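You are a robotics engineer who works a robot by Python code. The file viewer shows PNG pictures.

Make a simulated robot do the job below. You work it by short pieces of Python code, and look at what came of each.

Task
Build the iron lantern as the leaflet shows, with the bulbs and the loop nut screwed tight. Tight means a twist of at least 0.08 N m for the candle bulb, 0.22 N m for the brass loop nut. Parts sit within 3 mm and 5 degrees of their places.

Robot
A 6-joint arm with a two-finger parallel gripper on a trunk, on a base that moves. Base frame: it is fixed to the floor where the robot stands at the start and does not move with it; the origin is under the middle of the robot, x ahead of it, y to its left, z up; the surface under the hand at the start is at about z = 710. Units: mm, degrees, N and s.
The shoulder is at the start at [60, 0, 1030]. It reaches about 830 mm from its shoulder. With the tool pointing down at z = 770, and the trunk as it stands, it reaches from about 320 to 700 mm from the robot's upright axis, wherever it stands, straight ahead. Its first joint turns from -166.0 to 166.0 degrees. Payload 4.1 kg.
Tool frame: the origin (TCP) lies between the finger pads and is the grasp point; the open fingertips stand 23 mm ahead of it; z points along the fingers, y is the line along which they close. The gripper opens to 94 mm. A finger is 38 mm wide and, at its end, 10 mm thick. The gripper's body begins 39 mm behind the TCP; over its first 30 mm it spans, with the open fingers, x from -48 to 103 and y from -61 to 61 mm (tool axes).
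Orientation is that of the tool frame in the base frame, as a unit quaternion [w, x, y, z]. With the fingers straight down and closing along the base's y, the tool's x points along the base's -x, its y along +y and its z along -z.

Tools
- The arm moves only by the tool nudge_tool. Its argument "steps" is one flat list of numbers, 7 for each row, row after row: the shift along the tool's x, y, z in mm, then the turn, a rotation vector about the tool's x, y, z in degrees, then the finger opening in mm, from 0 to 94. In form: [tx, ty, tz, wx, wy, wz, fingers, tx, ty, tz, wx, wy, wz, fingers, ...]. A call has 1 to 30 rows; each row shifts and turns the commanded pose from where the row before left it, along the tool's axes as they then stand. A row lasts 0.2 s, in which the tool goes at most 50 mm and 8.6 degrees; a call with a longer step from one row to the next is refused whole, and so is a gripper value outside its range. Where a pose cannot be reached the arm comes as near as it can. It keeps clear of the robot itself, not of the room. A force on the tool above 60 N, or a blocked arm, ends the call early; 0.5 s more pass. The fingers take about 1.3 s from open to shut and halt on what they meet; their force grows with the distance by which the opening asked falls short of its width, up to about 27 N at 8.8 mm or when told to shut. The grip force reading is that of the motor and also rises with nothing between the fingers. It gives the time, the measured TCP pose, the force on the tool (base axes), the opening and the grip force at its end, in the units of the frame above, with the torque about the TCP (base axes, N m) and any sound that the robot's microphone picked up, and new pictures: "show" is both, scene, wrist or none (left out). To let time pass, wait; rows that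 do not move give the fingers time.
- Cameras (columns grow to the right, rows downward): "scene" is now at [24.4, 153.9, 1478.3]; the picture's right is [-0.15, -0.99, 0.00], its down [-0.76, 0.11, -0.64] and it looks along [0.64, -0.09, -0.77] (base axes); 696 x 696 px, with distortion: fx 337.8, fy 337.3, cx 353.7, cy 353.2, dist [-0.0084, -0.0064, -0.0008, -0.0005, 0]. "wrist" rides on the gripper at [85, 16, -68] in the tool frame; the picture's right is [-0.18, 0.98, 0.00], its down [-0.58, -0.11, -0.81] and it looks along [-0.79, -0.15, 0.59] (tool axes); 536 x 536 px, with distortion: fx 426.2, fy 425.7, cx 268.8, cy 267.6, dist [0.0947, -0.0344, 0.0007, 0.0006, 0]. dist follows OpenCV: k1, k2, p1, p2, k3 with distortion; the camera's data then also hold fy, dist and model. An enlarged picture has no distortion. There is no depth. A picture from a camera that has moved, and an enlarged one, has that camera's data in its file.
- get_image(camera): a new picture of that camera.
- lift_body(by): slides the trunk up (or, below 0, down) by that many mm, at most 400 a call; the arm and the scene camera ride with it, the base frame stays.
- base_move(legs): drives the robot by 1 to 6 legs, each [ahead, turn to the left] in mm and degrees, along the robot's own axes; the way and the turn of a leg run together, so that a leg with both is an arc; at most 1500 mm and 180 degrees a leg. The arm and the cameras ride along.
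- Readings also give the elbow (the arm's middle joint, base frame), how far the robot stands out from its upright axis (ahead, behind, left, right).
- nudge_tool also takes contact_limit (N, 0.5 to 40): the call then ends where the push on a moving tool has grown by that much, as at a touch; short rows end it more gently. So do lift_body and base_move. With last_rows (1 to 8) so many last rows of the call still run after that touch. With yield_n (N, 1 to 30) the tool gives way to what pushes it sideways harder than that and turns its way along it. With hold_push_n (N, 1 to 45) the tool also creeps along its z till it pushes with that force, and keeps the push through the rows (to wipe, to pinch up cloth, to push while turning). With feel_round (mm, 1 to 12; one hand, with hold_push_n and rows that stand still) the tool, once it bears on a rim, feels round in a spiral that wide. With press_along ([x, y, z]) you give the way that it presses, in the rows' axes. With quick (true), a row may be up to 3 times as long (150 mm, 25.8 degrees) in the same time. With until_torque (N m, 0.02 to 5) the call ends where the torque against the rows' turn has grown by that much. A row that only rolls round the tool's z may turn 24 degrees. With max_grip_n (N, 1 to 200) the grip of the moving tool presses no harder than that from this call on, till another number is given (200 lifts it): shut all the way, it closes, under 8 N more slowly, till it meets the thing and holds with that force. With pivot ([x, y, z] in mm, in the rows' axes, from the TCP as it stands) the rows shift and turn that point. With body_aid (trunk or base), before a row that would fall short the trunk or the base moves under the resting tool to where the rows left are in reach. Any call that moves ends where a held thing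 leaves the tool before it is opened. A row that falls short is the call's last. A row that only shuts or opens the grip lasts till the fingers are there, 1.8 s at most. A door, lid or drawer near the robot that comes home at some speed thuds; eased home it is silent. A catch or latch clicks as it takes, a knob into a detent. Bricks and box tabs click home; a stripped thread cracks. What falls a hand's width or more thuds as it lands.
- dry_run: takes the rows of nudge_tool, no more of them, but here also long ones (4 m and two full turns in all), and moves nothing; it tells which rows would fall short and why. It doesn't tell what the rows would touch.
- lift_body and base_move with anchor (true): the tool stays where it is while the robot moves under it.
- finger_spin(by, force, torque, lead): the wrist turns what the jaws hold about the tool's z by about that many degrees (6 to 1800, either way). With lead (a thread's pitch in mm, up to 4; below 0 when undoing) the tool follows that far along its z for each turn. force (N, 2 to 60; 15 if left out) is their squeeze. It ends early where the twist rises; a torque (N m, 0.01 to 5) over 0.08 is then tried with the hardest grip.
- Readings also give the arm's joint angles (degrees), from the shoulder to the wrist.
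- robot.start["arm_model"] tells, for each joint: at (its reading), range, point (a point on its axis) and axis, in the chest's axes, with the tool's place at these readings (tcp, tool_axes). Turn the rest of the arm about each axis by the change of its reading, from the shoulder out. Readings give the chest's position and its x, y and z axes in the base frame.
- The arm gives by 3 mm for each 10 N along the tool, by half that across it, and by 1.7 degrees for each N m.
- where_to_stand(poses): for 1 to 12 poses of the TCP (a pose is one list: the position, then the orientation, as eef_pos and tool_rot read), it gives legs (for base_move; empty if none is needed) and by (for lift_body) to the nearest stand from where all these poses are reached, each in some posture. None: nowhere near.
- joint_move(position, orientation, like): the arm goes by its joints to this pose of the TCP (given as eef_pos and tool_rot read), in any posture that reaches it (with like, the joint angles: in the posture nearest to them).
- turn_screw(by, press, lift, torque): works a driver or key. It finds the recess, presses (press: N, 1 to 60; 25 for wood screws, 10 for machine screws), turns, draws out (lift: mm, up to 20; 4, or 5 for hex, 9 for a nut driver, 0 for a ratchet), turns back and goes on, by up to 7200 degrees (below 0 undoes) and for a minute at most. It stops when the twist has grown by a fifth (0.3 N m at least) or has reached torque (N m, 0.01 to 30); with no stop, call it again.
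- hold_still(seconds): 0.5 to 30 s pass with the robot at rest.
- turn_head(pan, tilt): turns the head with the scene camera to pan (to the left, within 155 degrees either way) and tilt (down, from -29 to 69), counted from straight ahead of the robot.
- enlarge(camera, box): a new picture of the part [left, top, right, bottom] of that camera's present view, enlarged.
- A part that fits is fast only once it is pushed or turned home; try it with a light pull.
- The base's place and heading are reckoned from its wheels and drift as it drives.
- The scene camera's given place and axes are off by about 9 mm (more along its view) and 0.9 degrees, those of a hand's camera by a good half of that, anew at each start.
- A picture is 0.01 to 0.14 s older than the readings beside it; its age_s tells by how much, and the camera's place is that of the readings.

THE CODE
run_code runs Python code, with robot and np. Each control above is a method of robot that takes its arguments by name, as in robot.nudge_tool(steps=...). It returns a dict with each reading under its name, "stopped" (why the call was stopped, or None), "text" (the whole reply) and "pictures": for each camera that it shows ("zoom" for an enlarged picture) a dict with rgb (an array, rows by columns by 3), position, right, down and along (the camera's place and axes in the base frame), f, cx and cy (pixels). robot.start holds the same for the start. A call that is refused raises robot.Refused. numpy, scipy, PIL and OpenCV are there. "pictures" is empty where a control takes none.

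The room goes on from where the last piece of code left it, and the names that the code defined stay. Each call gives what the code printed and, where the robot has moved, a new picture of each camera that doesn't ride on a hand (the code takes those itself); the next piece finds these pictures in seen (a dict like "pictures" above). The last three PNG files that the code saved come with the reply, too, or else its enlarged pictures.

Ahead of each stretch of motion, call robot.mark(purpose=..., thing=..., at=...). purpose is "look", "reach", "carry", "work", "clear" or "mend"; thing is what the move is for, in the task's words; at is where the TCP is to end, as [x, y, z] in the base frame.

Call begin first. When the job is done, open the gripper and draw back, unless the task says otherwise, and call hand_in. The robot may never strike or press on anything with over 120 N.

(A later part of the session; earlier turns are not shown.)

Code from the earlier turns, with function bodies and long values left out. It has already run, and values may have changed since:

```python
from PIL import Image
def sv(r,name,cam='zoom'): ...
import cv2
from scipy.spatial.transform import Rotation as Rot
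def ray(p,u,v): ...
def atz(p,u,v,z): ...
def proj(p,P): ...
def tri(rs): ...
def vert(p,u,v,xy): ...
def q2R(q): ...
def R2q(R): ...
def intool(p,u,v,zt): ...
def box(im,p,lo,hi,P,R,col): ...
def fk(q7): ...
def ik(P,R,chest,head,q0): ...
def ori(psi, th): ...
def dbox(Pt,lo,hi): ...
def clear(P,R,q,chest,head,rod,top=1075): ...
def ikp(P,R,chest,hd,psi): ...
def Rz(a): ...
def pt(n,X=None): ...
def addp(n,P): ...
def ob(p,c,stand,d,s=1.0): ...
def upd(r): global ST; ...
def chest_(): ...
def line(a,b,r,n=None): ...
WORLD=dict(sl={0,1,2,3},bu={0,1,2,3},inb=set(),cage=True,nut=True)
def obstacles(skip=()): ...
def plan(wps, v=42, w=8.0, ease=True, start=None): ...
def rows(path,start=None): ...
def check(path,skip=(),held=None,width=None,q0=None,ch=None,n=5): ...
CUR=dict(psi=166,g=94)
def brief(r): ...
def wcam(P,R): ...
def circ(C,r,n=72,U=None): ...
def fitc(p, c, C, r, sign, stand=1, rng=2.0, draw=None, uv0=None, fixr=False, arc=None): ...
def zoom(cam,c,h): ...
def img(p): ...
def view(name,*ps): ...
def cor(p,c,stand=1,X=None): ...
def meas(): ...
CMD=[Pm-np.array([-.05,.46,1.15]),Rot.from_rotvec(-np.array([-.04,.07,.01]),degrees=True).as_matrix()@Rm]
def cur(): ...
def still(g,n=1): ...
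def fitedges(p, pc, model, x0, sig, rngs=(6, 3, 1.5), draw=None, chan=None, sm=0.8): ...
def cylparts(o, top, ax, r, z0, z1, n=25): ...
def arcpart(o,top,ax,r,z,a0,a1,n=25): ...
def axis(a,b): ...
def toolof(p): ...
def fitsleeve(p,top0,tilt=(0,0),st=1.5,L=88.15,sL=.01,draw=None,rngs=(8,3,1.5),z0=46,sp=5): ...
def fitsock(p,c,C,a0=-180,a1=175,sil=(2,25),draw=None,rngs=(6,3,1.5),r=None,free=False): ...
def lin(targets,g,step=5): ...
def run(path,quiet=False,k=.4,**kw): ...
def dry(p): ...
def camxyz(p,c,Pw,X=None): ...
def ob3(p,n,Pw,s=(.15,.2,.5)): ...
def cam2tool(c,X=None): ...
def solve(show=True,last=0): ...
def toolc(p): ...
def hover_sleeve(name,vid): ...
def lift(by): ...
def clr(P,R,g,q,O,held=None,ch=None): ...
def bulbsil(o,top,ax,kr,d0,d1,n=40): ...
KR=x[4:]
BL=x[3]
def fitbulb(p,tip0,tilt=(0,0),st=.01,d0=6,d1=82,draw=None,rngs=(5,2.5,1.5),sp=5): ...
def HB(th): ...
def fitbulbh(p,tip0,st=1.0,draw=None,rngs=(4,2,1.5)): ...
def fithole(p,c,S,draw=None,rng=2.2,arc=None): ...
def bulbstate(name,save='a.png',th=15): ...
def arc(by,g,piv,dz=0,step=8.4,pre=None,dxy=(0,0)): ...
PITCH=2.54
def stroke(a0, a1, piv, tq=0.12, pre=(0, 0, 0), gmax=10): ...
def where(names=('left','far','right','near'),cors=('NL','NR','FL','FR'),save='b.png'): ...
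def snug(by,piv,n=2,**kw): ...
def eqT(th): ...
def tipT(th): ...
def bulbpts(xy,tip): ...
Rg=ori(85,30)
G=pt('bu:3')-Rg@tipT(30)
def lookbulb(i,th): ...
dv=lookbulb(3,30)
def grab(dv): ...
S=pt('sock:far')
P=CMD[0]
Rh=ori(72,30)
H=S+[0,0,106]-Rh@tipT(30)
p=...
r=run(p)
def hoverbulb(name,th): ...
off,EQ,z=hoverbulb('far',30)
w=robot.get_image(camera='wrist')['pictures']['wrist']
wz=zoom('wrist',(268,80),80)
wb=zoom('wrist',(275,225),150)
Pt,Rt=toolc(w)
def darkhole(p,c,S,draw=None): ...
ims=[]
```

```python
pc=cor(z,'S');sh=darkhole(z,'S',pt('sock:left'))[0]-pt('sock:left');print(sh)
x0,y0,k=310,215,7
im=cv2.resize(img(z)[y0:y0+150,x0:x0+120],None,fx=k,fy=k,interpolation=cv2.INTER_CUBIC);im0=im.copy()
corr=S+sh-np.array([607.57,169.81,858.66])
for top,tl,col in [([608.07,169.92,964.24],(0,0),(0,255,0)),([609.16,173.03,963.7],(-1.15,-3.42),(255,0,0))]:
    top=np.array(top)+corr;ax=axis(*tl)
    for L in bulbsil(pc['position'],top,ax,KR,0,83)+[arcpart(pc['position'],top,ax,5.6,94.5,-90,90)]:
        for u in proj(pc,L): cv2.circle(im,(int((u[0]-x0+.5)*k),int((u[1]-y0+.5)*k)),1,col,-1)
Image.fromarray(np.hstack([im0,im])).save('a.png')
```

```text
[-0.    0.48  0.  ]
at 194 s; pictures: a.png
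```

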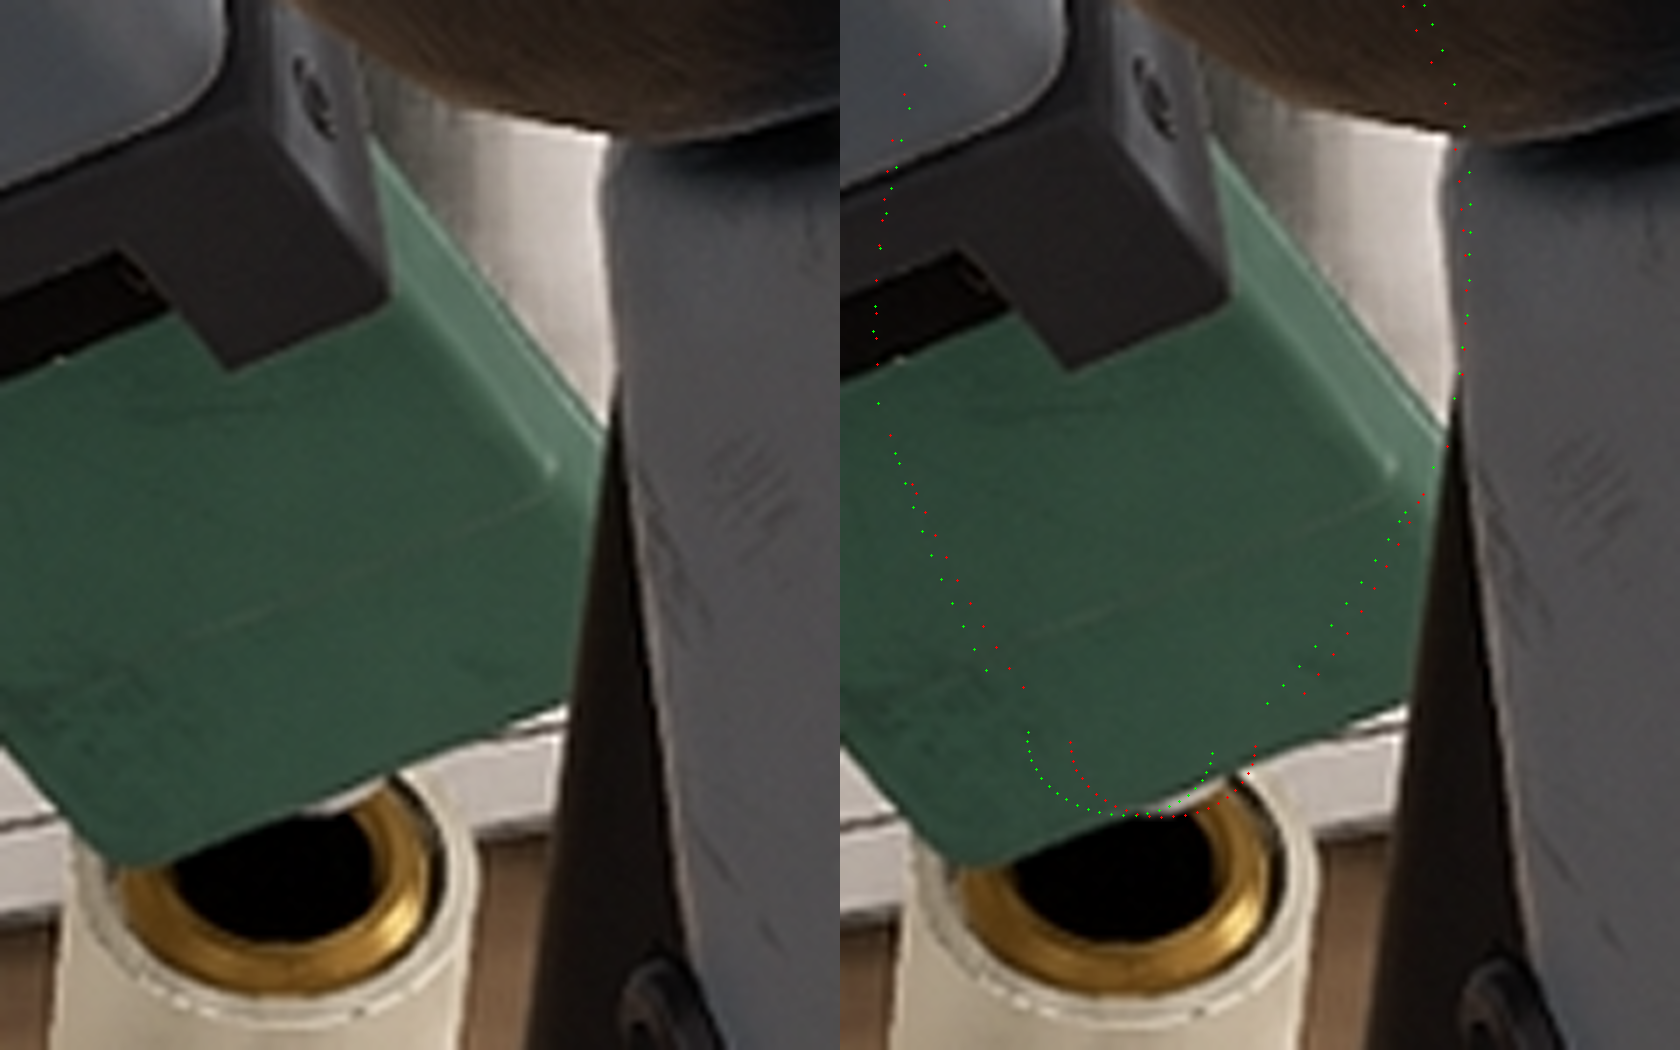

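```python
def setin(dxy,gap):
    P=CMD[0]+np.r_[dxy,0];z0=meas()[0][2]
    r=run(lin([P-[0,0,gap-4]],0,3)+[(P-[0,0,z],CMD[1],0,CUR['psi']) for z in np.arange(gap-2.5,gap+9,1.5)],contact_limit=3,k=.3)
    print('went down',z0-meas()[0][2],'expected',gap+4.5);return r,z0-meas()[0][2]-(gap+4.5)
def first(by,piv):
    p=[(CMD[0]-[0,0,.8],CMD[1],0,CUR['psi'])]+arc(by,0,piv,dz=PITCH*by/360,pre=[0,0,-.8]);p+=[p[-1]]*3;dry(p)
    r=run(p,until_torque=.12,k=.2);assert not r['stopped'];F=np.array(r['mean force'])
    P=CMD[0]+np.r_[.15*F[:2],.33*(F[2]+2.5)]
    r=run([(P,CMD[1],0,CUR['psi'])]*4,k=.2);return r
r,e=setin([-.4,.3],9.5)
assert r['stopped'] and abs(e)<2.5
EQ=np.array([-3.1,0,15.5])
robot.mark(purpose='work',thing='second candle bulb',at=list(CMD[0]-[0,0,8]))
r=first(-69,EQ)
_=bulbstate('far',th=30)
```

```text
t 195.9 stopped stopped in row 9: the force on the tool changed by as much as was asked; the commanded pose now lies on the row's line, as far along as the tool got pos [611.0, 180.3, 910.0] F [0.3, 1.2, 0.7] T [0.01, 0.0, 0.01] grip 33.5 8.1 q [-11.8, 45.5, 0.0, 93.3, -35.5, 55.8, 130.3] chest [83.2, 295.6, 1098.8]
  > joints allow a turn about the tool's z of: [40.0, -300.0]
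  > stopped in row 9: the force on the tool changed by as much as was asked; the commanded pose now lies on the row's line, as far along as the tool got
  err [-0.01  0.64 -0.01] [-0.07 -0.03 -0.03]
went down 11.399999999999977 expected 14.0
Traceback (most recent call last):
  File "code61", line 11, in <module>
    assert r['stopped'] and abs(e)<2.5
           ^^^^^^^^^^^^^^^^^^^^^^^^^^^
AssertionError
at 196 s; pictures: scene
```

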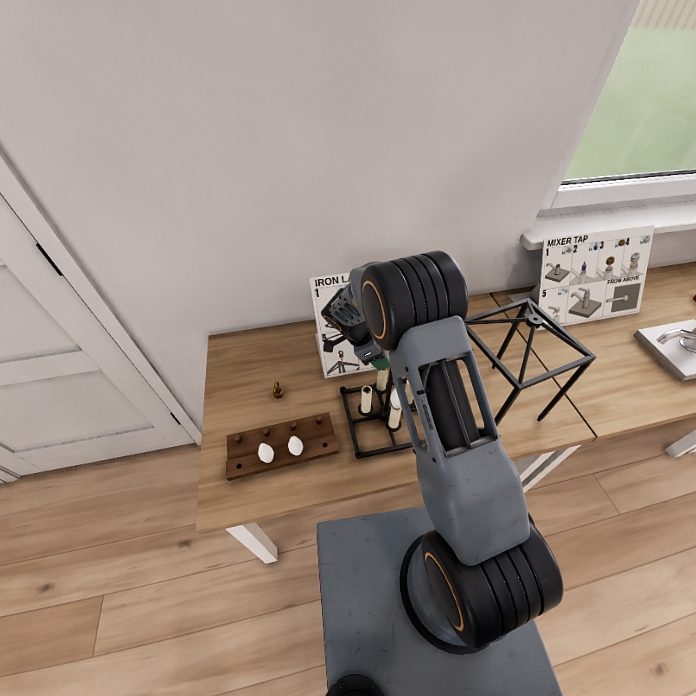

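```python
w,wz,f=bulbstate('far',th=30)
```

```text
tip tool [-27.16   0.55 -33.26] eq [-2.92  0.05 16.12] tilt [-1.59 -3.54] res 0.28 glass bottom [-0.37 -1.12  6.57]
at 196 s; pictures: a.png
```

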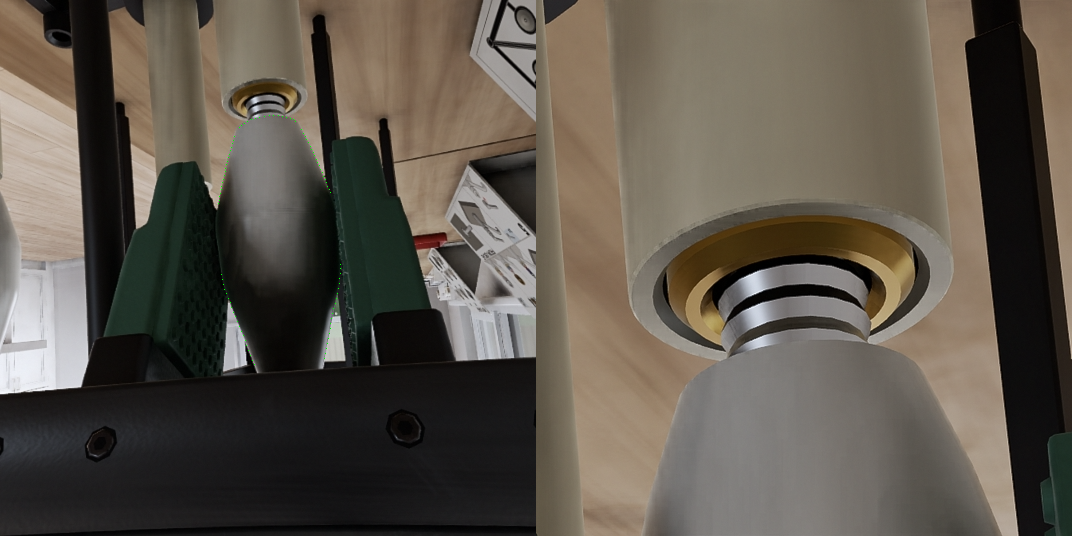

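```python
EQ=np.array([-3.1,0,15.5])
robot.mark(purpose='work',thing='second candle bulb',at=list(CMD[0]-[0,0,8]))
r=first(-69,EQ)
_=bulbstate('far',th=30)
```

```text
t 198.6 stopped None pos [618.5, 169.5, 908.0] F [2.8, 1.5, 1.7] T [0.14, -0.02, 0.01] grip 33.5 8.1 q [-3.0, 57.8, 0.0, 68.9, -6.7, 82.4, 169.1] chest [83.3, 295.5, 1098.8]
  > mean force: [3.14, 1.8, 2.07]
  > joints allow a turn about the tool's z of: [0.0, -340.0]
  err [ 0.29 -0.98 -0.72] [ 0.01 -0.18 -0.19]
t 199.5 stopped None pos [618.5, 169.6, 908.0] F [1.3, 0.9, -3.5] T [0.13, -0.01, 0.0] grip 33.5 8.0 q [-3.1, 57.8, 0.0, 68.9, -6.8, 82.5, 169.1] chest [83.3, 295.4, 1098.8]
  > mean force: [0.77, 0.69, -2.36]
  > joints allow a turn about the tool's z of: [0.0, -340.0]
  err [-0.24 -0.96 -2.09] [ 0.09 -0.03 -0.29]
tip tool [-30.52   0.21 -31.56] eq [-3.15 -0.1  16.15] tilt [-0.    0.23] res 0.19 glass bottom [0.32 0.24 8.17]
at 200 s; pictures: scene, a.png
```

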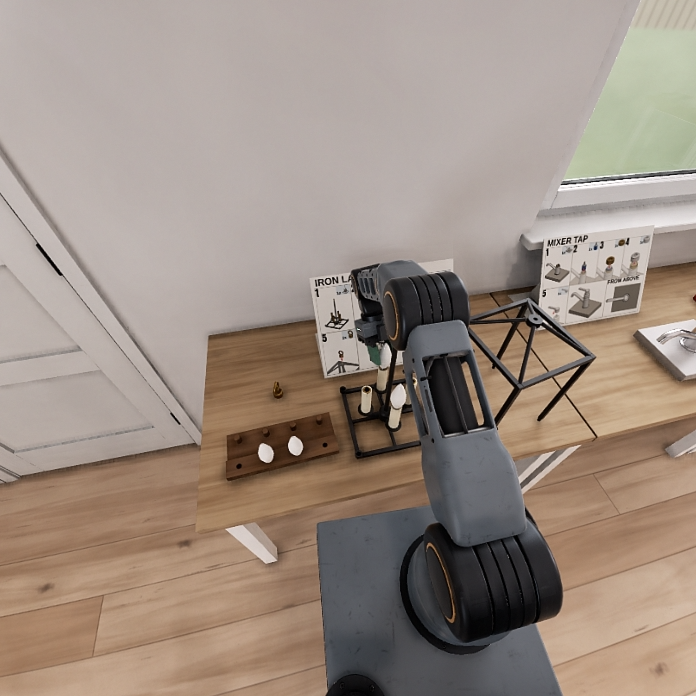

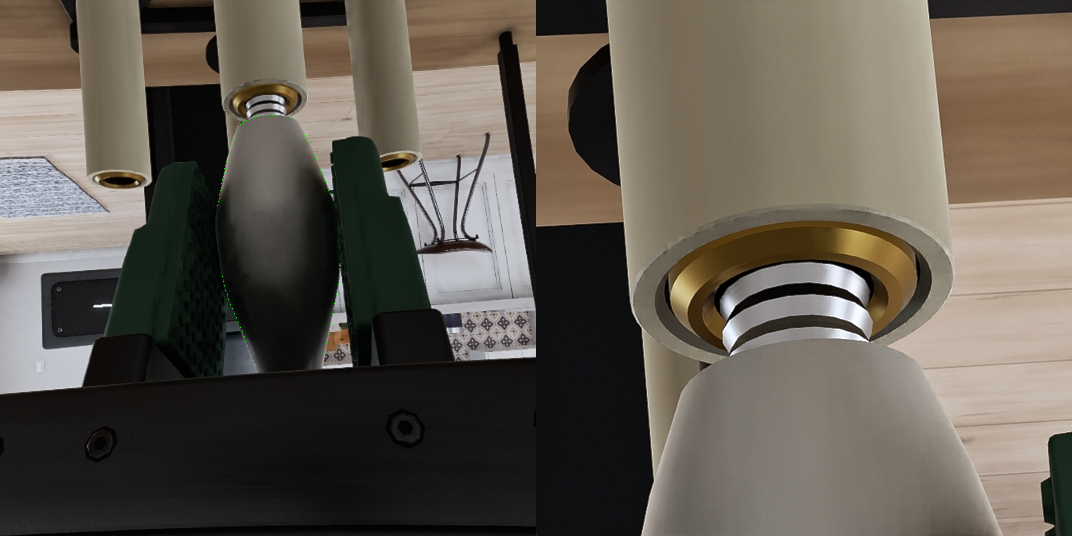

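```python
def eqfit(th):
    w=robot.get_image(camera='wrist')['pictures']['wrist'];Pt,Rt=toolc(w);pc=cor(w,'W');o=pc['position'];ax=axis(0,0)
    x,e,n=fitedges(w,pc,lambda x:bulbsil(o,x,ax,KR,18,42,20)+bulbsil(o,x,ax,KR,64,82,20)+[arcpart(o,x,ax,KR[-1],BL,-60,60,16)],Pt+Rt@tipT(th),[5,5,5],rngs=(6,3,1.5))
    return Rt.T@(x+55*ax-Pt)
def stroke(a0,a1,th,pre=(0,0,0),step=8.4,tq=.12):
    r=run(still(43),quiet=True,k=0)
    p=arc(a0-CUR['psi'],43,eqT(th),dz=pre[2],dxy=pre[:2],step=8.3)
    dr=Rot.from_matrix(ori(a0,th)@p[-1][1].T).as_rotvec();n=len(p)
    p=[(a,Rot.from_rotvec(dr*(i+1)/n).as_matrix()@b,c,d) for i,(a,b,c,d) in enumerate(p)]
    e=p[-1];p+=[e]+[(e[0],e[1],0,e[3])]*4
    r=run(p,quiet=True,k=.25,max_grip_n=10);F0=np.array(r.get('mean force',r['wrist_force']))
    assert not r['stopped'] and 31<r['grip_width']<36,r['text']
    eq=eqfit(th);piv=eqT(th)+[np.clip(.6*(eq[0]-eqT(th)[0]),-1.2,1.2),0,0];vis=CMD[1]@np.clip((eq-eqT(th))*[1,0,1],-1.5,1.5)
    p=arc(a1-a0,0,piv,dz=PITCH*(a1-a0)/360,step=step);p+=[p[-1]]*2
    r=run(p,quiet=True,k=.15,until_torque=tq);F1=np.array(r.get('mean force',r['wrist_force']))
    print('t',r['t'],'F0',F0,'F1',F1,'T',r['ft_torque'],'eq',eq,'pos',r['eef_pos'],'psi',round(CUR['psi']),'J7',r['joint angles'][6])
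    return r,np.r_[.11*(F0+F1)[:2],.2*F1[2]]+.25*vis,F1
TOT=69;pre=np.array([0,0,-.8])
for i in range(7):
    r,pre,F1=stroke(72,3,30,pre);TOT+=72-CUR['psi']
    if r['stopped'] or np.linalg.norm(F1)>7 or abs(r['ft_torque'][2])>.09: break
print(TOT);_=bulbstate('far',th=30);z=where()
```

```text
t 207.4 F0 [-1.48  0.56  0.13] F1 [-0.54 -0.09  0.11] T [0.0, 0.0, -0.03] eq [-2.92 -0.06 15.4 ] pos [618.0, 170.5, 907.2] psi 3 J7 168.8
t 215.5 F0 [-0.12 -0.18  0.15] F1 [ 2.47 -1.59 -0.21] T [0.03, -0.03, 0.08] eq [-3.01  0.06 15.07] pos [618.8, 170.4, 907.2] psi 3 J7 169.0
t 223.8 F0 [ 0.02 -0.1  -0.06] F1 [ 2.41 -1.2   0.27] T [0.01, 0.01, 0.0] eq [-2.57  0.04 14.92] pos [617.7, 170.0, 906.9] psi 3 J7 169.2
t 231.5 F0 [ 0.2  -0.1   0.12] F1 [ 2.73 -1.15  0.86] T [-0.02, -0.03, -0.01] eq [-2.32  0.08 16.19] pos [617.7, 170.1, 908.0] psi 3 J7 168.7
t 239.7 F0 [0.45 0.39 0.06] F1 [0.66 1.52 0.11] T [0.08, -0.02, 0.0] eq [-2.58  0.04 15.38] pos [618.7, 169.6, 906.4] psi 3 J7 168.8
t 247.6 F0 [ 1.23 -1.01  0.12] F1 [ 3.34 -1.95  0.14] T [0.01, -0.06, 0.04] eq [-2.14  0.07 14.74] pos [617.8, 169.7, 905.8] psi 3 J7 169.3
t 255.7 F0 [ 0.56  0.97 -0.08] F1 [ 2.71 -0.55 -0.08] T [0.01, -0.07, 0.01] eq [-2.87  0.07 15.68] pos [619.3, 170.6, 906.2] psi 3 J7 168.8
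552.0
tip tool [-30.    -0.03 -31.33] eq [-2.75 -0.1  16.45] tilt [-0.03  0.33] res 0.23 glass bottom [0.1  0.35 4.74]
at 256 s; pictures: scene, a.png, b.png
```

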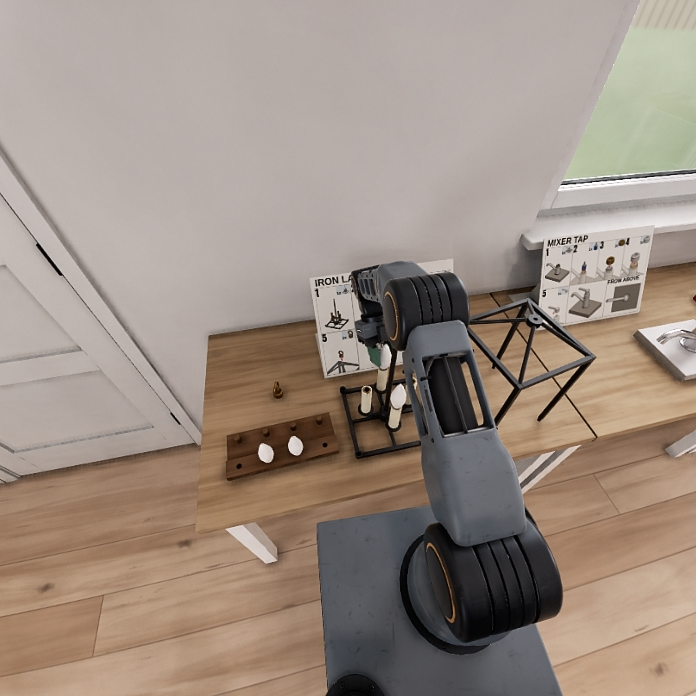

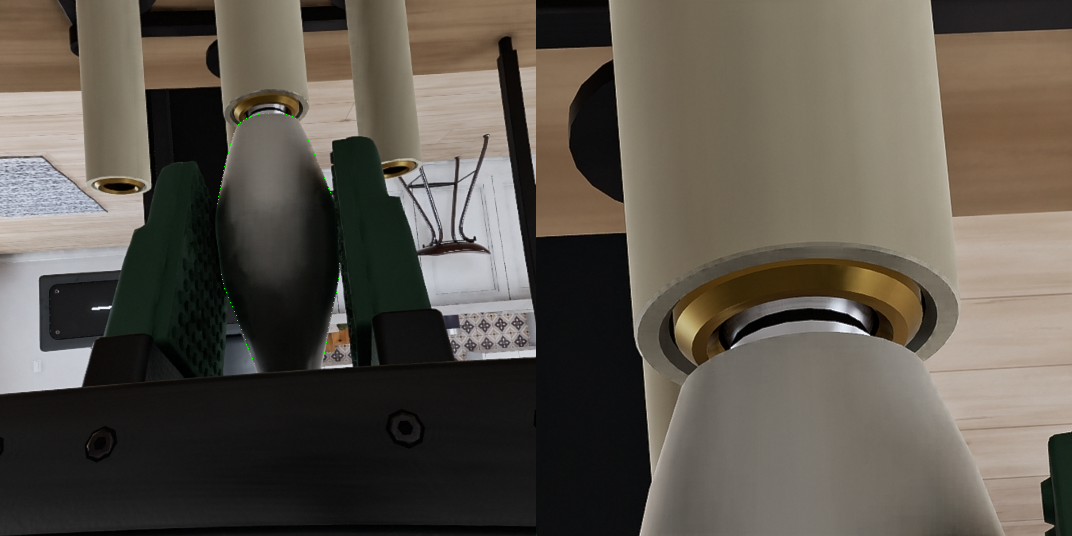

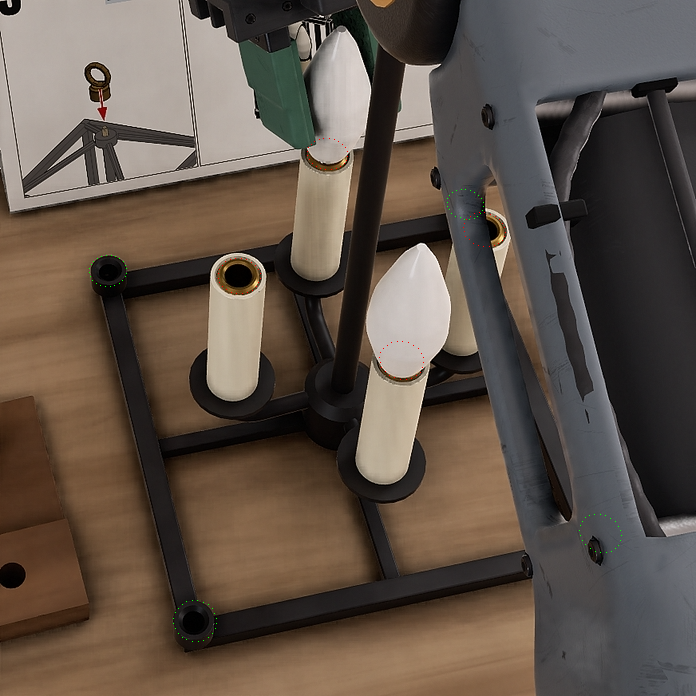

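```python
for i in range(10):
    r,pre,F1=stroke(72,3,30,pre,step=8.4 if TOT<1000 else 4.5);TOT+=72-CUR['psi']
    if r['stopped'] or np.linalg.norm(F1)>7 or abs(r['ft_torque'][2])>.1: break
print(TOT);_=bulbstate('far',th=30);z=where()
```

```text
t 263.6 F0 [ 0.01 -0.32  0.17] F1 [ 0.87 -0.63  0.17] T [0.03, -0.04, 0.01] eq [-1.94  0.07 14.62] pos [617.8, 170.5, 904.0] psi 3 J7 168.9
t 272.0 F0 [ 1.   -0.51  0.15] F1 [ 2.35 -1.56  0.14] T [-0.02, -0.03, 0.01] eq [-2.38  0.07 15.18] pos [618.5, 169.6, 904.6] psi 3 J7 169.0
t 280.2 F0 [ 0.03 -0.16 -0.06] F1 [ 2.85 -1.56  0.19] T [0.0, -0.04, -0.01] eq [-2.41  0.03 15.34] pos [617.3, 168.6, 904.4] psi 3 J7 169.1
t 287.8 F0 [ 0.04 -0.23  0.15] F1 [ 2.65 -1.56 -0.34] T [0.0, -0.04, 0.05] eq [-2.21  0.03 15.37] pos [618.8, 170.5, 901.5] psi 3 J7 169.1
t 295.7 F0 [ 1.41 -0.43  0.2 ] F1 [ 3.44 -0.56  0.13] T [-0.01, -0.02, 0.04] eq [-2.28  0.1  15.78] pos [617.4, 170.8, 903.8] psi 3 J7 169.3
t 303.1 F0 [ 0.06 -0.1   0.27] F1 [ 2.82 -1.49 -0.22] T [0.05, -0.07, 0.02] eq [-2.06  0.09 15.72] pos [618.2, 170.8, 903.3] psi 3 J7 169.1
t 310.5 F0 [0.05 0.29 0.21] F1 [0.73 2.6  0.23] T [0.02, 0.01, -0.06] eq [-2.86  0.01 14.77] pos [618.9, 170.1, 901.9] psi 3 J7 168.7
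t 318.1 stopped stopped in row 10: the torque grew by the amount asked; the commanded pose is now the measured one pos [617.5, 174.7, 901.0] F [0.6, -1.5, 1.1] T [-0.04, -0.01, -0.13] grip 33.4 7.9 q [-7.8, 54.7, 0.0, 76.5, -19.1, 73.9, 150.6] chest [83.2, 297.4, 1099.1]
  > joints allow a turn about the tool's z of: [20.0, -320.0]
  > stopped in row 10: the torque grew by the amount asked; the commanded pose is now the measured one
  err [ 0.48 -1.79  0.01] [-0.06  0.07  0.07]
t 318.1 F0 [ 0.93 -0.48  0.37] F1 [ 0.6 -1.5  1.1] T [-0.04, -0.01, -0.13] eq [-2.6   0.07 15.28] pos [617.5, 174.7, 901.0] psi 33 J7 150.6
1074.2045454545455
tip tool [-31.74  -1.07 -30.17] eq [-3.53 -0.3  17.02] tilt [ 1.07 -0.21] res 0.2 glass bottom [-1.22  0.77  0.37]
at 318 s; pictures: scene, a.png, b.png
```

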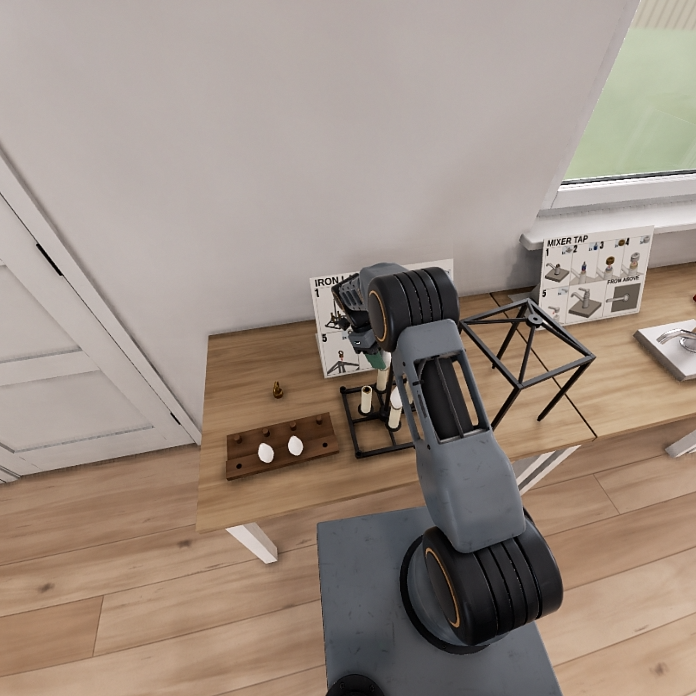

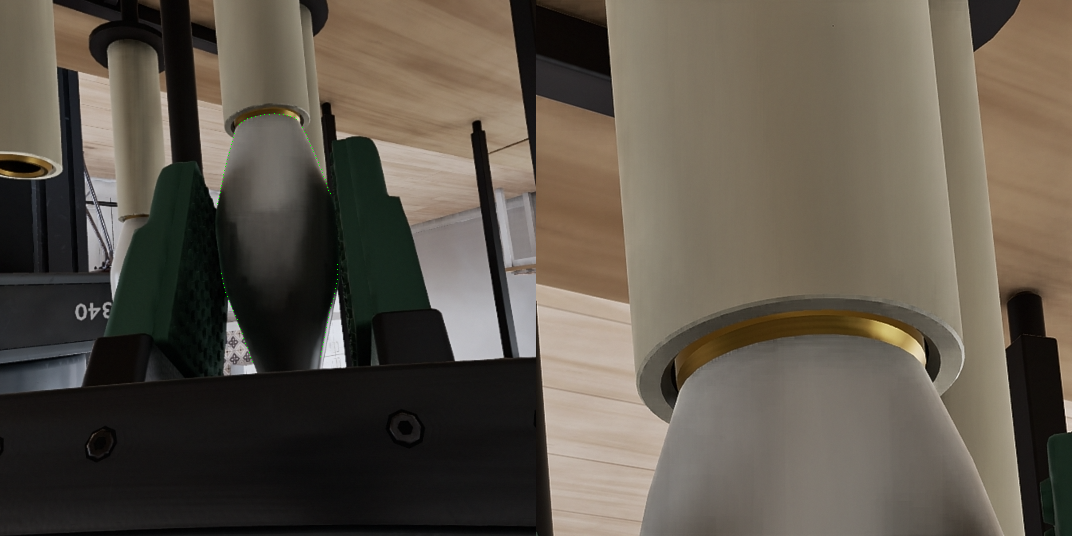

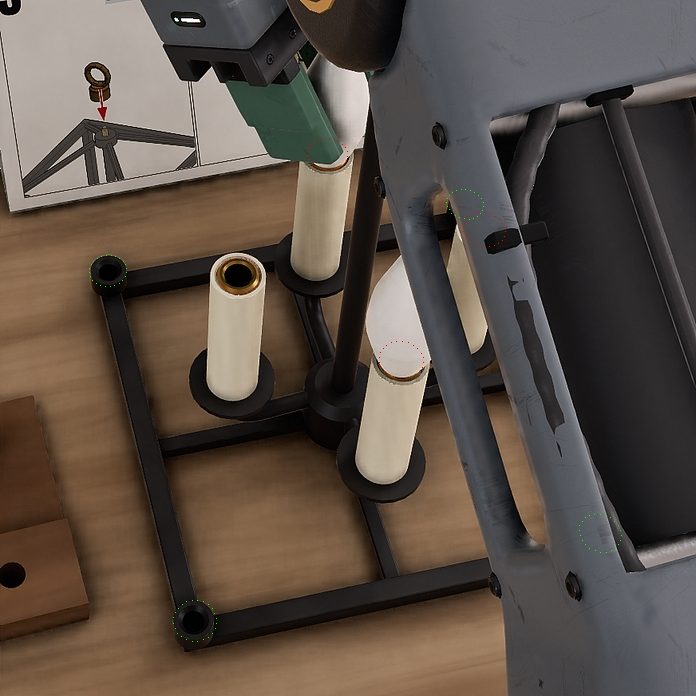

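```python
def finish(th):
    r=snug(-6,eqT(th),n=4)
    for i in range(3):
        if r['ft_torque'][2]>=.15: break
        r=snug(-3,eqT(th))
    return r
r=finish(30)
```

```text
snug -6 T [0.01, -0.04, 0.16] F [2.25, -1.01, 0.21] g 33.4 8.5 rot err [ 0.06 -0.08  0.38]
at 320 s; pictures: scene
```

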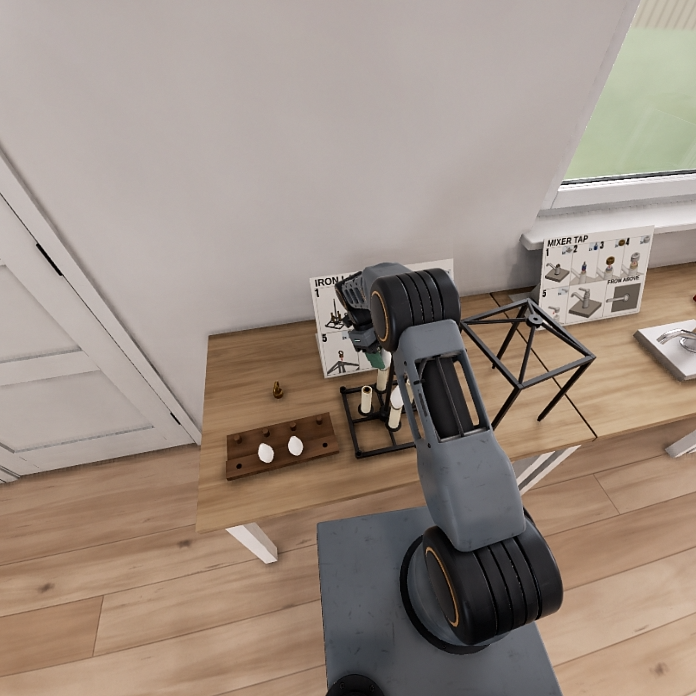

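```python
def confirm(n=2):
    T=[upd(robot.hold_still(seconds=.5))['ft_torque'][2] for i in range(n)];print('twist',T);return np.mean(T)
assert confirm()>.125
P=CMD[0].copy();a=CUR['psi'];h=np.array([np.cos(np.radians(a)),np.sin(np.radians(a)),0])
robot.mark(purpose='clear',thing='second candle bulb',at=list(P+25*h+[0,0,55]))
r=run(still(46),quiet=True,k=.6);print(r['grip_width'],r['ft_torque'])
WORLD['inb']={'near','far'}
Rg=ori(115,15);G=pt('bu:2')-Rg@tipT(15)
p=plan([(P+25*h+[0,0,50],a,30,48),([650,270,965],50,24,50),([590,420,915],92,17,52),(G+[0,0,80],113,15,52),(G+[0,0,8],115,15,50)])
q=check(p,n=5);dry(p)
```

```text
twist [0.16, 0.14]
46.7 [-0.03, 0.02, -0.01]
rows 16 ikerr 0.0 qmin [-50.  41.  67. -28.  33. 122.] qmax [ -7.  57. 100. -16.  85. 153.] maxstep [5. 6. 5. 3. 6. 4.]
[(('fing', 'inb:far'), (6, 0)), (('fing', 'bu:2'), (8, 15)), (('body', 'bu:2'), (9, 15)), (('bump', 'bu:2'), (20, 15)), (('body', 'inb:far'), (26, 0))]
at 321 s; pictures: scene
```

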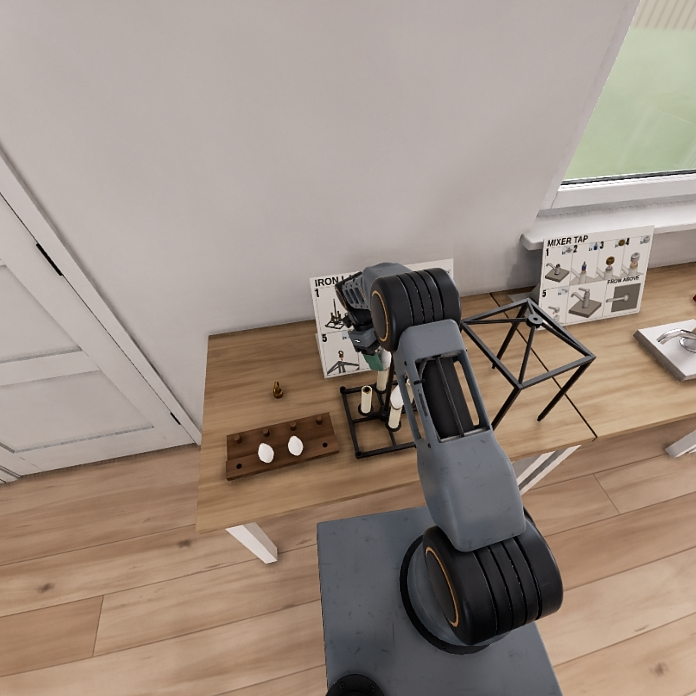

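```python
def dense(p,n=3):
    o=[];a=(CMD[0],CMD[1],CUR['g'],CUR['psi'])
    for b in p:
        dv=Rot.from_matrix(a[1].T@b[1]).as_rotvec()
        o+=[(a[0]+(b[0]-a[0])*t,a[1]@Rot.from_rotvec(dv*t).as_matrix(),b[2],b[3]) for t in np.arange(1,n+1)/n];a=b
    return o
p=plan([(P+32*h+[0,0,62],a,30,48),([655,270,975],50,24,50),([590,420,915],92,17,52),(G+[0,0,85],113,15,52),(G+[0,0,8],115,15,50)])
q=check(dense(p),n=4);dry(p)
robot.mark(purpose='reach',thing='third candle bulb',at=list(G))
r=run(p);dv=lookbulb(2,15)
```

```text
rows 51 ikerr 0.0 qmin [-50.  41.  66. -28.  33. 122.] qmax [ -7.  57. 101. -16.  85. 154.] maxstep [1. 2. 2. 1. 2. 1.]
[(('fing', 'inb:far'), (5, 0)), (('fing', 'bu:2'), (8, 50)), (('body', 'bu:2'), (9, 50)), (('body', 'inb:far'), (12, 0))]
t 325.3 stopped None pos [537.7, 513.1, 781.1] F [0.6, 0.5, -1.2] T [0.02, 0.03, 0.0] grip 49.4 0.1 q [-49.8, 57.3, 0.0, 96.1, -27.9, 32.7, 125.4] chest [83.2, 297.5, 1099.0]
  > joints allow a turn about the tool's z of: [40.0, -290.0]
  err [-0.19 -0.8   0.24] [ 0.08  0.09 -0.05]
(array([541.63, 508.41, 812.73,  -0.  ,  -0.  ]), 0.2, 91) [540.93 507.38 812.6 ] shift [ 0.72  1.11 -8.1 ]
at 325 s; pictures: scene, a.png
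```

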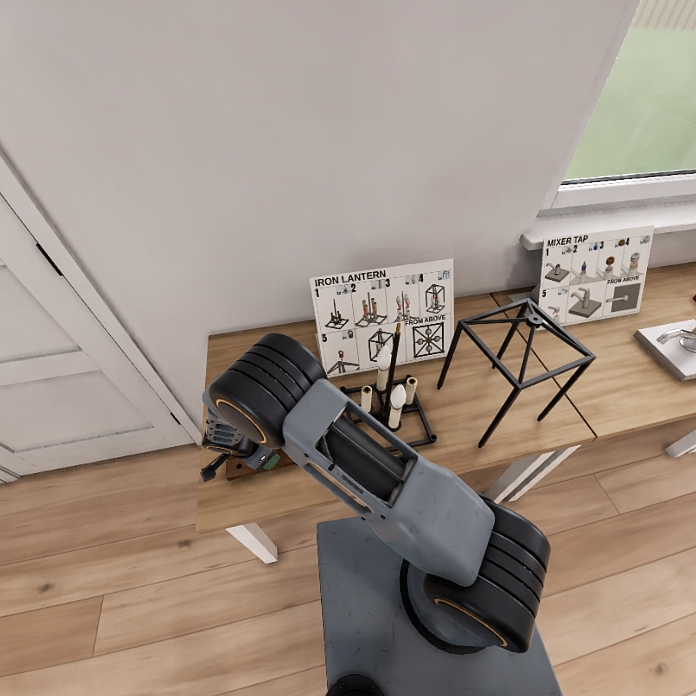

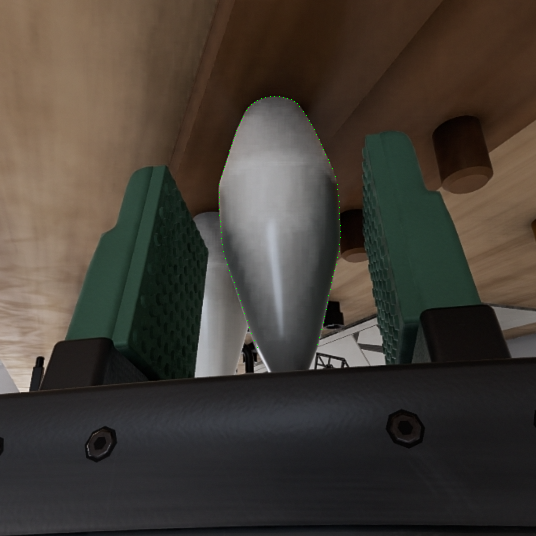

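```python
r=grab(dv)
WORLD['bu']={1};S=pt('sock:left');P=CMD[0]
Rh=ori(142,15);H=S+[0,0,106]-Rh@tipT(15)
p=plan([(P+[0,0,20],115,15,0),(P+[3,0,50],115,15,0),([575,470,880],120,15,0),([575,350,925],134,15,0),(H+[3,45,7],141,15,0),(H,142,15,0)],v=38);check(dense(p,2),held=HB(15),width=34,n=5);dry(p)
robot.mark(purpose='carry',thing='third candle bulb',at=list(H-[0,0,14]))
r=run(p)
def hoverbulb(name,th):
    S=pt('sock:'+name);w=robot.get_image(camera='wrist')['pictures']['wrist'];wz=zoom('wrist',(268,90),80)
    Pt,Rt=toolc(w);eq=eqfit(th);cap=Pt+Rt@eq-[0,0,41];o=darkhole(wz,'W',S);print('eq',eq,o,'off seen',cap-o[0],'model',cap-S)
    Image.fromarray(np.hstack([img(w),img(wz)])).save('a.png');return cap-o[0],eq
off,EQ=hoverbulb('left',15)
```

```text
t 328.2 stopped None pos [539.4, 514.7, 773.5] F [0.9, 0.2, 0.7] T [0.03, -0.02, -0.02] grip 33.6 7.9 q [-49.8, 58.7, 0.0, 95.0, -28.3, 32.5, 125.9] chest [83.2, 297.5, 1099.0]
  > mean force: [0.14, -0.23, 0.28]
  > joints allow a turn about the tool's z of: [40.0, -290.0]
  err [0.86 0.01 0.65] [-0.18 -0.07  0.07]
rows 22 ikerr 0.0 qmin [-50.  26.  96. -28.  21.  58.] qmax [-12.  57. 122. -24.  39. 125.] maxstep [3. 3. 3. 1. 2. 5.]
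[(('held', 'sock:left'), (1, 21)), (('body', 'rod'), (13, 21)), (('fing', 'rod'), (16, 21)), (('bump', 'rod'), (21, 21)), (('fing', 'bu:1'), (27, 0))]
t 330.9 stopped None pos [555.8, 240.7, 925.6] F [0.4, 0.9, -0.5] T [0.0, -0.02, -0.01] grip 33.6 8.0 q [-11.7, 26.0, 0.0, 122.4, -25.2, 21.1, 58.7] chest [83.3, 297.6, 1099.0]
  > joints allow a turn about the tool's z of: [110.0, -230.0]
  err [ 0.84 -0.26  0.68] [-0.07 -0.05 -0.04]
eq [-2.13  0.09 16.4 ] (array([559.88, 236.77, 858.66]), np.float64(6.271667529954948)) off seen [-0.62 -0.9   8.37] model [-1.37 -0.66  8.37]
at 331 s; pictures: scene, a.png
```

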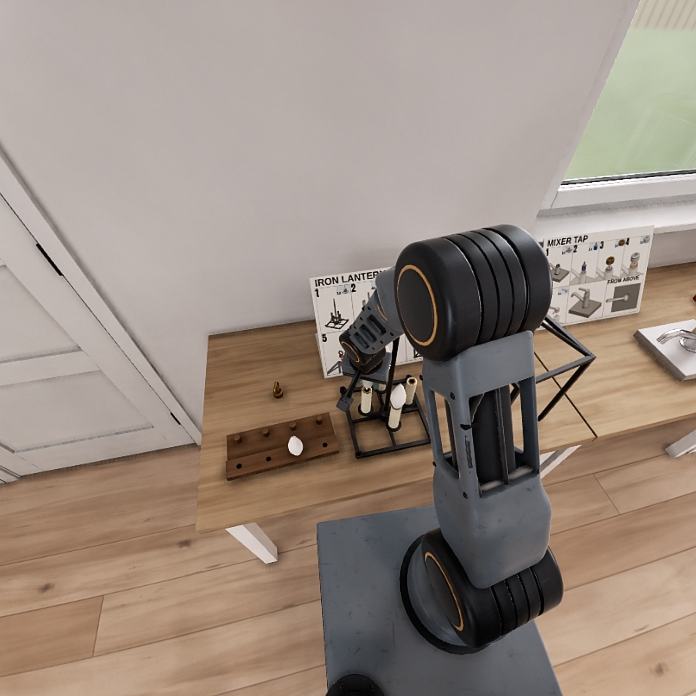

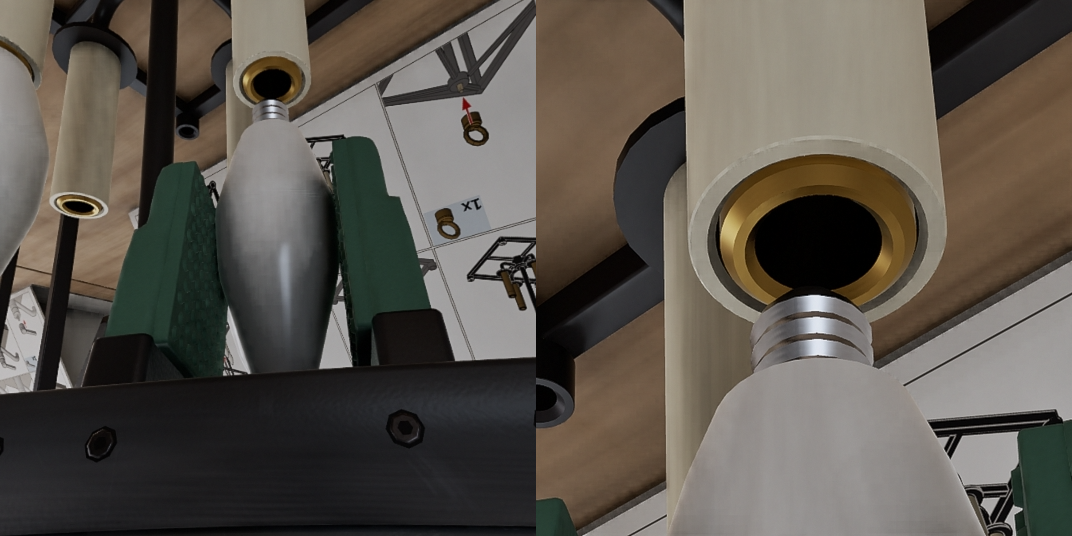

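```python
r,e=setin([.8,.8],8.4)
assert r['stopped'] and abs(e)<3
robot.mark(purpose='work',thing='third candle bulb',at=list(CMD[0]-[0,0,8]))
check(arc(-123,43,EQ),skip=('sock:left',),n=3)
r=first(-123,np.array([-2.3,0,16.5]))
_=bulbstate('left')
```

```text
t 333.2 stopped stopped in row 9: the force on the tool changed by as much as was asked; the commanded pose now lies on the row's line, as far along as the tool got pos [554.6, 241.4, 912.5] F [-0.8, -0.1, 0.6] T [-0.02, 0.02, -0.01] grip 33.6 8.0 q [-12.0, 28.0, 0.0, 122.1, -27.4, 19.7, 61.3] chest [83.2, 297.5, 1099.0]
  > joints allow a turn about the tool's z of: [110.0, -230.0]
  > stopped in row 9: the force on the tool changed by as much as was asked; the commanded pose now lies on the row's line, as far along as the tool got
  err [-1.49 -0.26 -0.  ] [-0.14  0.   -0.15]
went down 13.100000000000023 expected 12.9
rows 16 ikerr 0.0 qmin [-15.  28. 101. -30.  21.  68.] qmax [-10.  39. 121.  -7.  54. 162.] maxstep [1. 1. 2. 2. 3. 9.]
[(('body', 'rod'), (12, 15)), (('fing', 'rod'), (13, 15)), (('bump', 'rod'), (17, 2))]
t 337.5 stopped None pos [567.1, 238.3, 910.1] F [1.0, -4.3, 3.3] T [-0.05, -0.02, 0.03] grip 33.6 8.0 q [-10.5, 39.3, 0.0, 100.8, -7.0, 54.1, 162.5] chest [83.2, 297.1, 1099.0]
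  > mean force: [-0.78, -3.77, 2.98]
  > joints allow a turn about the tool's z of: [10.0, -330.0]
  err [ 0.18 -1.36 -0.74] [-0.09 -0.05 -0.01]
t 338.6 stopped None pos [567.2, 238.2, 910.2] F [2.6, -1.6, -3.9] T [-0.09, -0.06, 0.01] grip 33.6 8.2 q [-10.4, 39.3, 0.0, 100.7, -6.9, 54.3, 162.3] chest [83.6, 297.3, 1099.0]
  > mean force: [1.42, -1.09, -2.66]
  > joints allow a turn about the tool's z of: [10.0, -330.0]
  err [ 0.36 -0.62 -2.3 ] [0.15 0.11 0.07]
tip tool [-17.99  -0.11 -35.97] eq [-2.61  0.01 16.84] tilt [0.99 0.36] res 0.24 glass bottom [0.82 1.88 8.51]
at 339 s; pictures: scene, a.png
```

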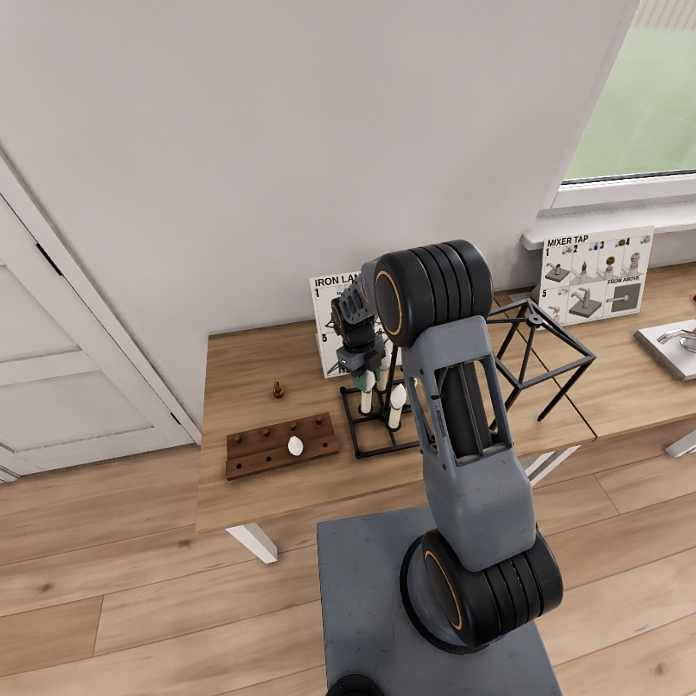

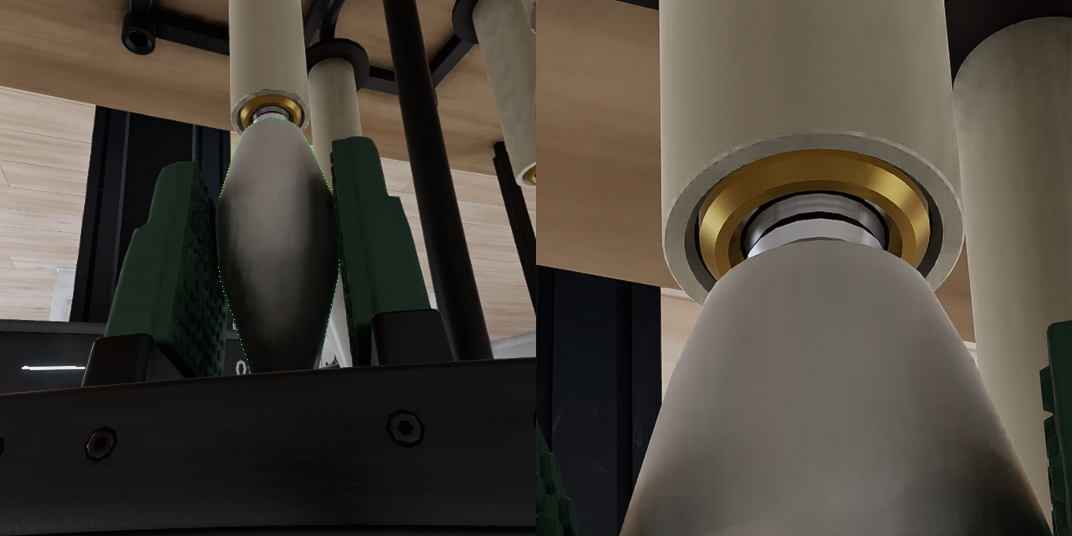

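```python
TOT=123;pre=np.array([.15,-.15,-.8])
for i in range(9):
    r,pre,F1=stroke(142,19,15,pre,step=8.4 if TOT<950 else 5.2);TOT+=142-CUR['psi']
    if r['stopped'] or np.linalg.norm(F1)>7 or abs(r['ft_torque'][2])>.1: break
print(TOT);_=bulbstate('left');z=where()
```

```text
t 349.4 F0 [0.2  0.41 0.14] F1 [ 2.36 -1.68  2.93] T [0.0, -0.04, 0.03] eq [-2.7  -0.01 16.64] pos [568.2, 239.7, 910.6] psi 19 J7 162.5
t 360.4 F0 [ 0.01 -0.27  0.09] F1 [ 3.88  1.19 -0.33] T [0.05, -0.06, 0.03] eq [-3.1   0.   16.08] pos [568.1, 239.5, 908.5] psi 19 J7 162.3
t 371.0 F0 [0.27 0.21 0.18] F1 [ 1.56  2.18 -0.05] T [0.09, -0.03, 0.04] eq [-2.58  0.02 16.37] pos [568.0, 238.2, 907.4] psi 19 J7 162.2
t 381.4 F0 [0.03 0.03 0.05] F1 [ 2.57 -1.81 -0.46] T [0.07, 0.01, 0.01] eq [-2.05  0.01 16.11] pos [567.8, 237.9, 907.0] psi 19 J7 162.8
t 392.0 F0 [0.77 1.43 0.02] F1 [5.94 2.93 0.  ] T [0.12, -0.08, 0.0] eq [-3.49  0.02 16.53] pos [568.2, 238.7, 907.2] psi 19 J7 162.4
t 403.1 F0 [ 0.01 -0.3   0.46] F1 [ 1.76  2.29 -0.11] T [0.02, -0.04, -0.02] eq [-2.86 -0.   16.19] pos [567.8, 239.0, 906.0] psi 19 J7 162.3
t 414.2 F0 [ 0.04 -0.11  0.01] F1 [-0.11 -0.44  3.25] T [0.0, 0.0, 0.02] eq [-2.4   0.03 16.72] pos [567.8, 238.1, 905.6] psi 19 J7 162.6
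t 425.1 stopped stopped in row 17: the torque grew by the amount asked; the commanded pose is now the measured one pos [564.1, 243.2, 904.6] F [0.8, 0.0, -0.5] T [0.02, 0.03, -0.07] grip 33.7 7.9 q [-14.0, 36.8, 0.0, 107.3, -18.9, 44.4, 132.8] chest [84.5, 296.4, 1100.0]
  > joints allow a turn about the tool's z of: [40.0, -300.0]
  > stopped in row 17: the torque grew by the amount asked; the commanded pose is now the measured one
  err [ 0.5  -0.09 -0.05] [ 0.13 -0.35 -0.  ]
t 425.1 F0 [0.21 0.09 0.08] F1 [ 0.8  0.  -0.5] T [0.02, 0.03, -0.07] eq [-2.59  0.05 16.01] pos [564.1, 243.2, 904.6] psi 62 J7 132.8
1064.0256147540983
tip tool [-16.66   0.25 -36.98] eq [-2.47  0.07 16.16] tilt [0.07 0.09] res 0.15 glass bottom [0.34 1.2  1.69]
at 425 s; pictures: scene, a.png, b.png
```

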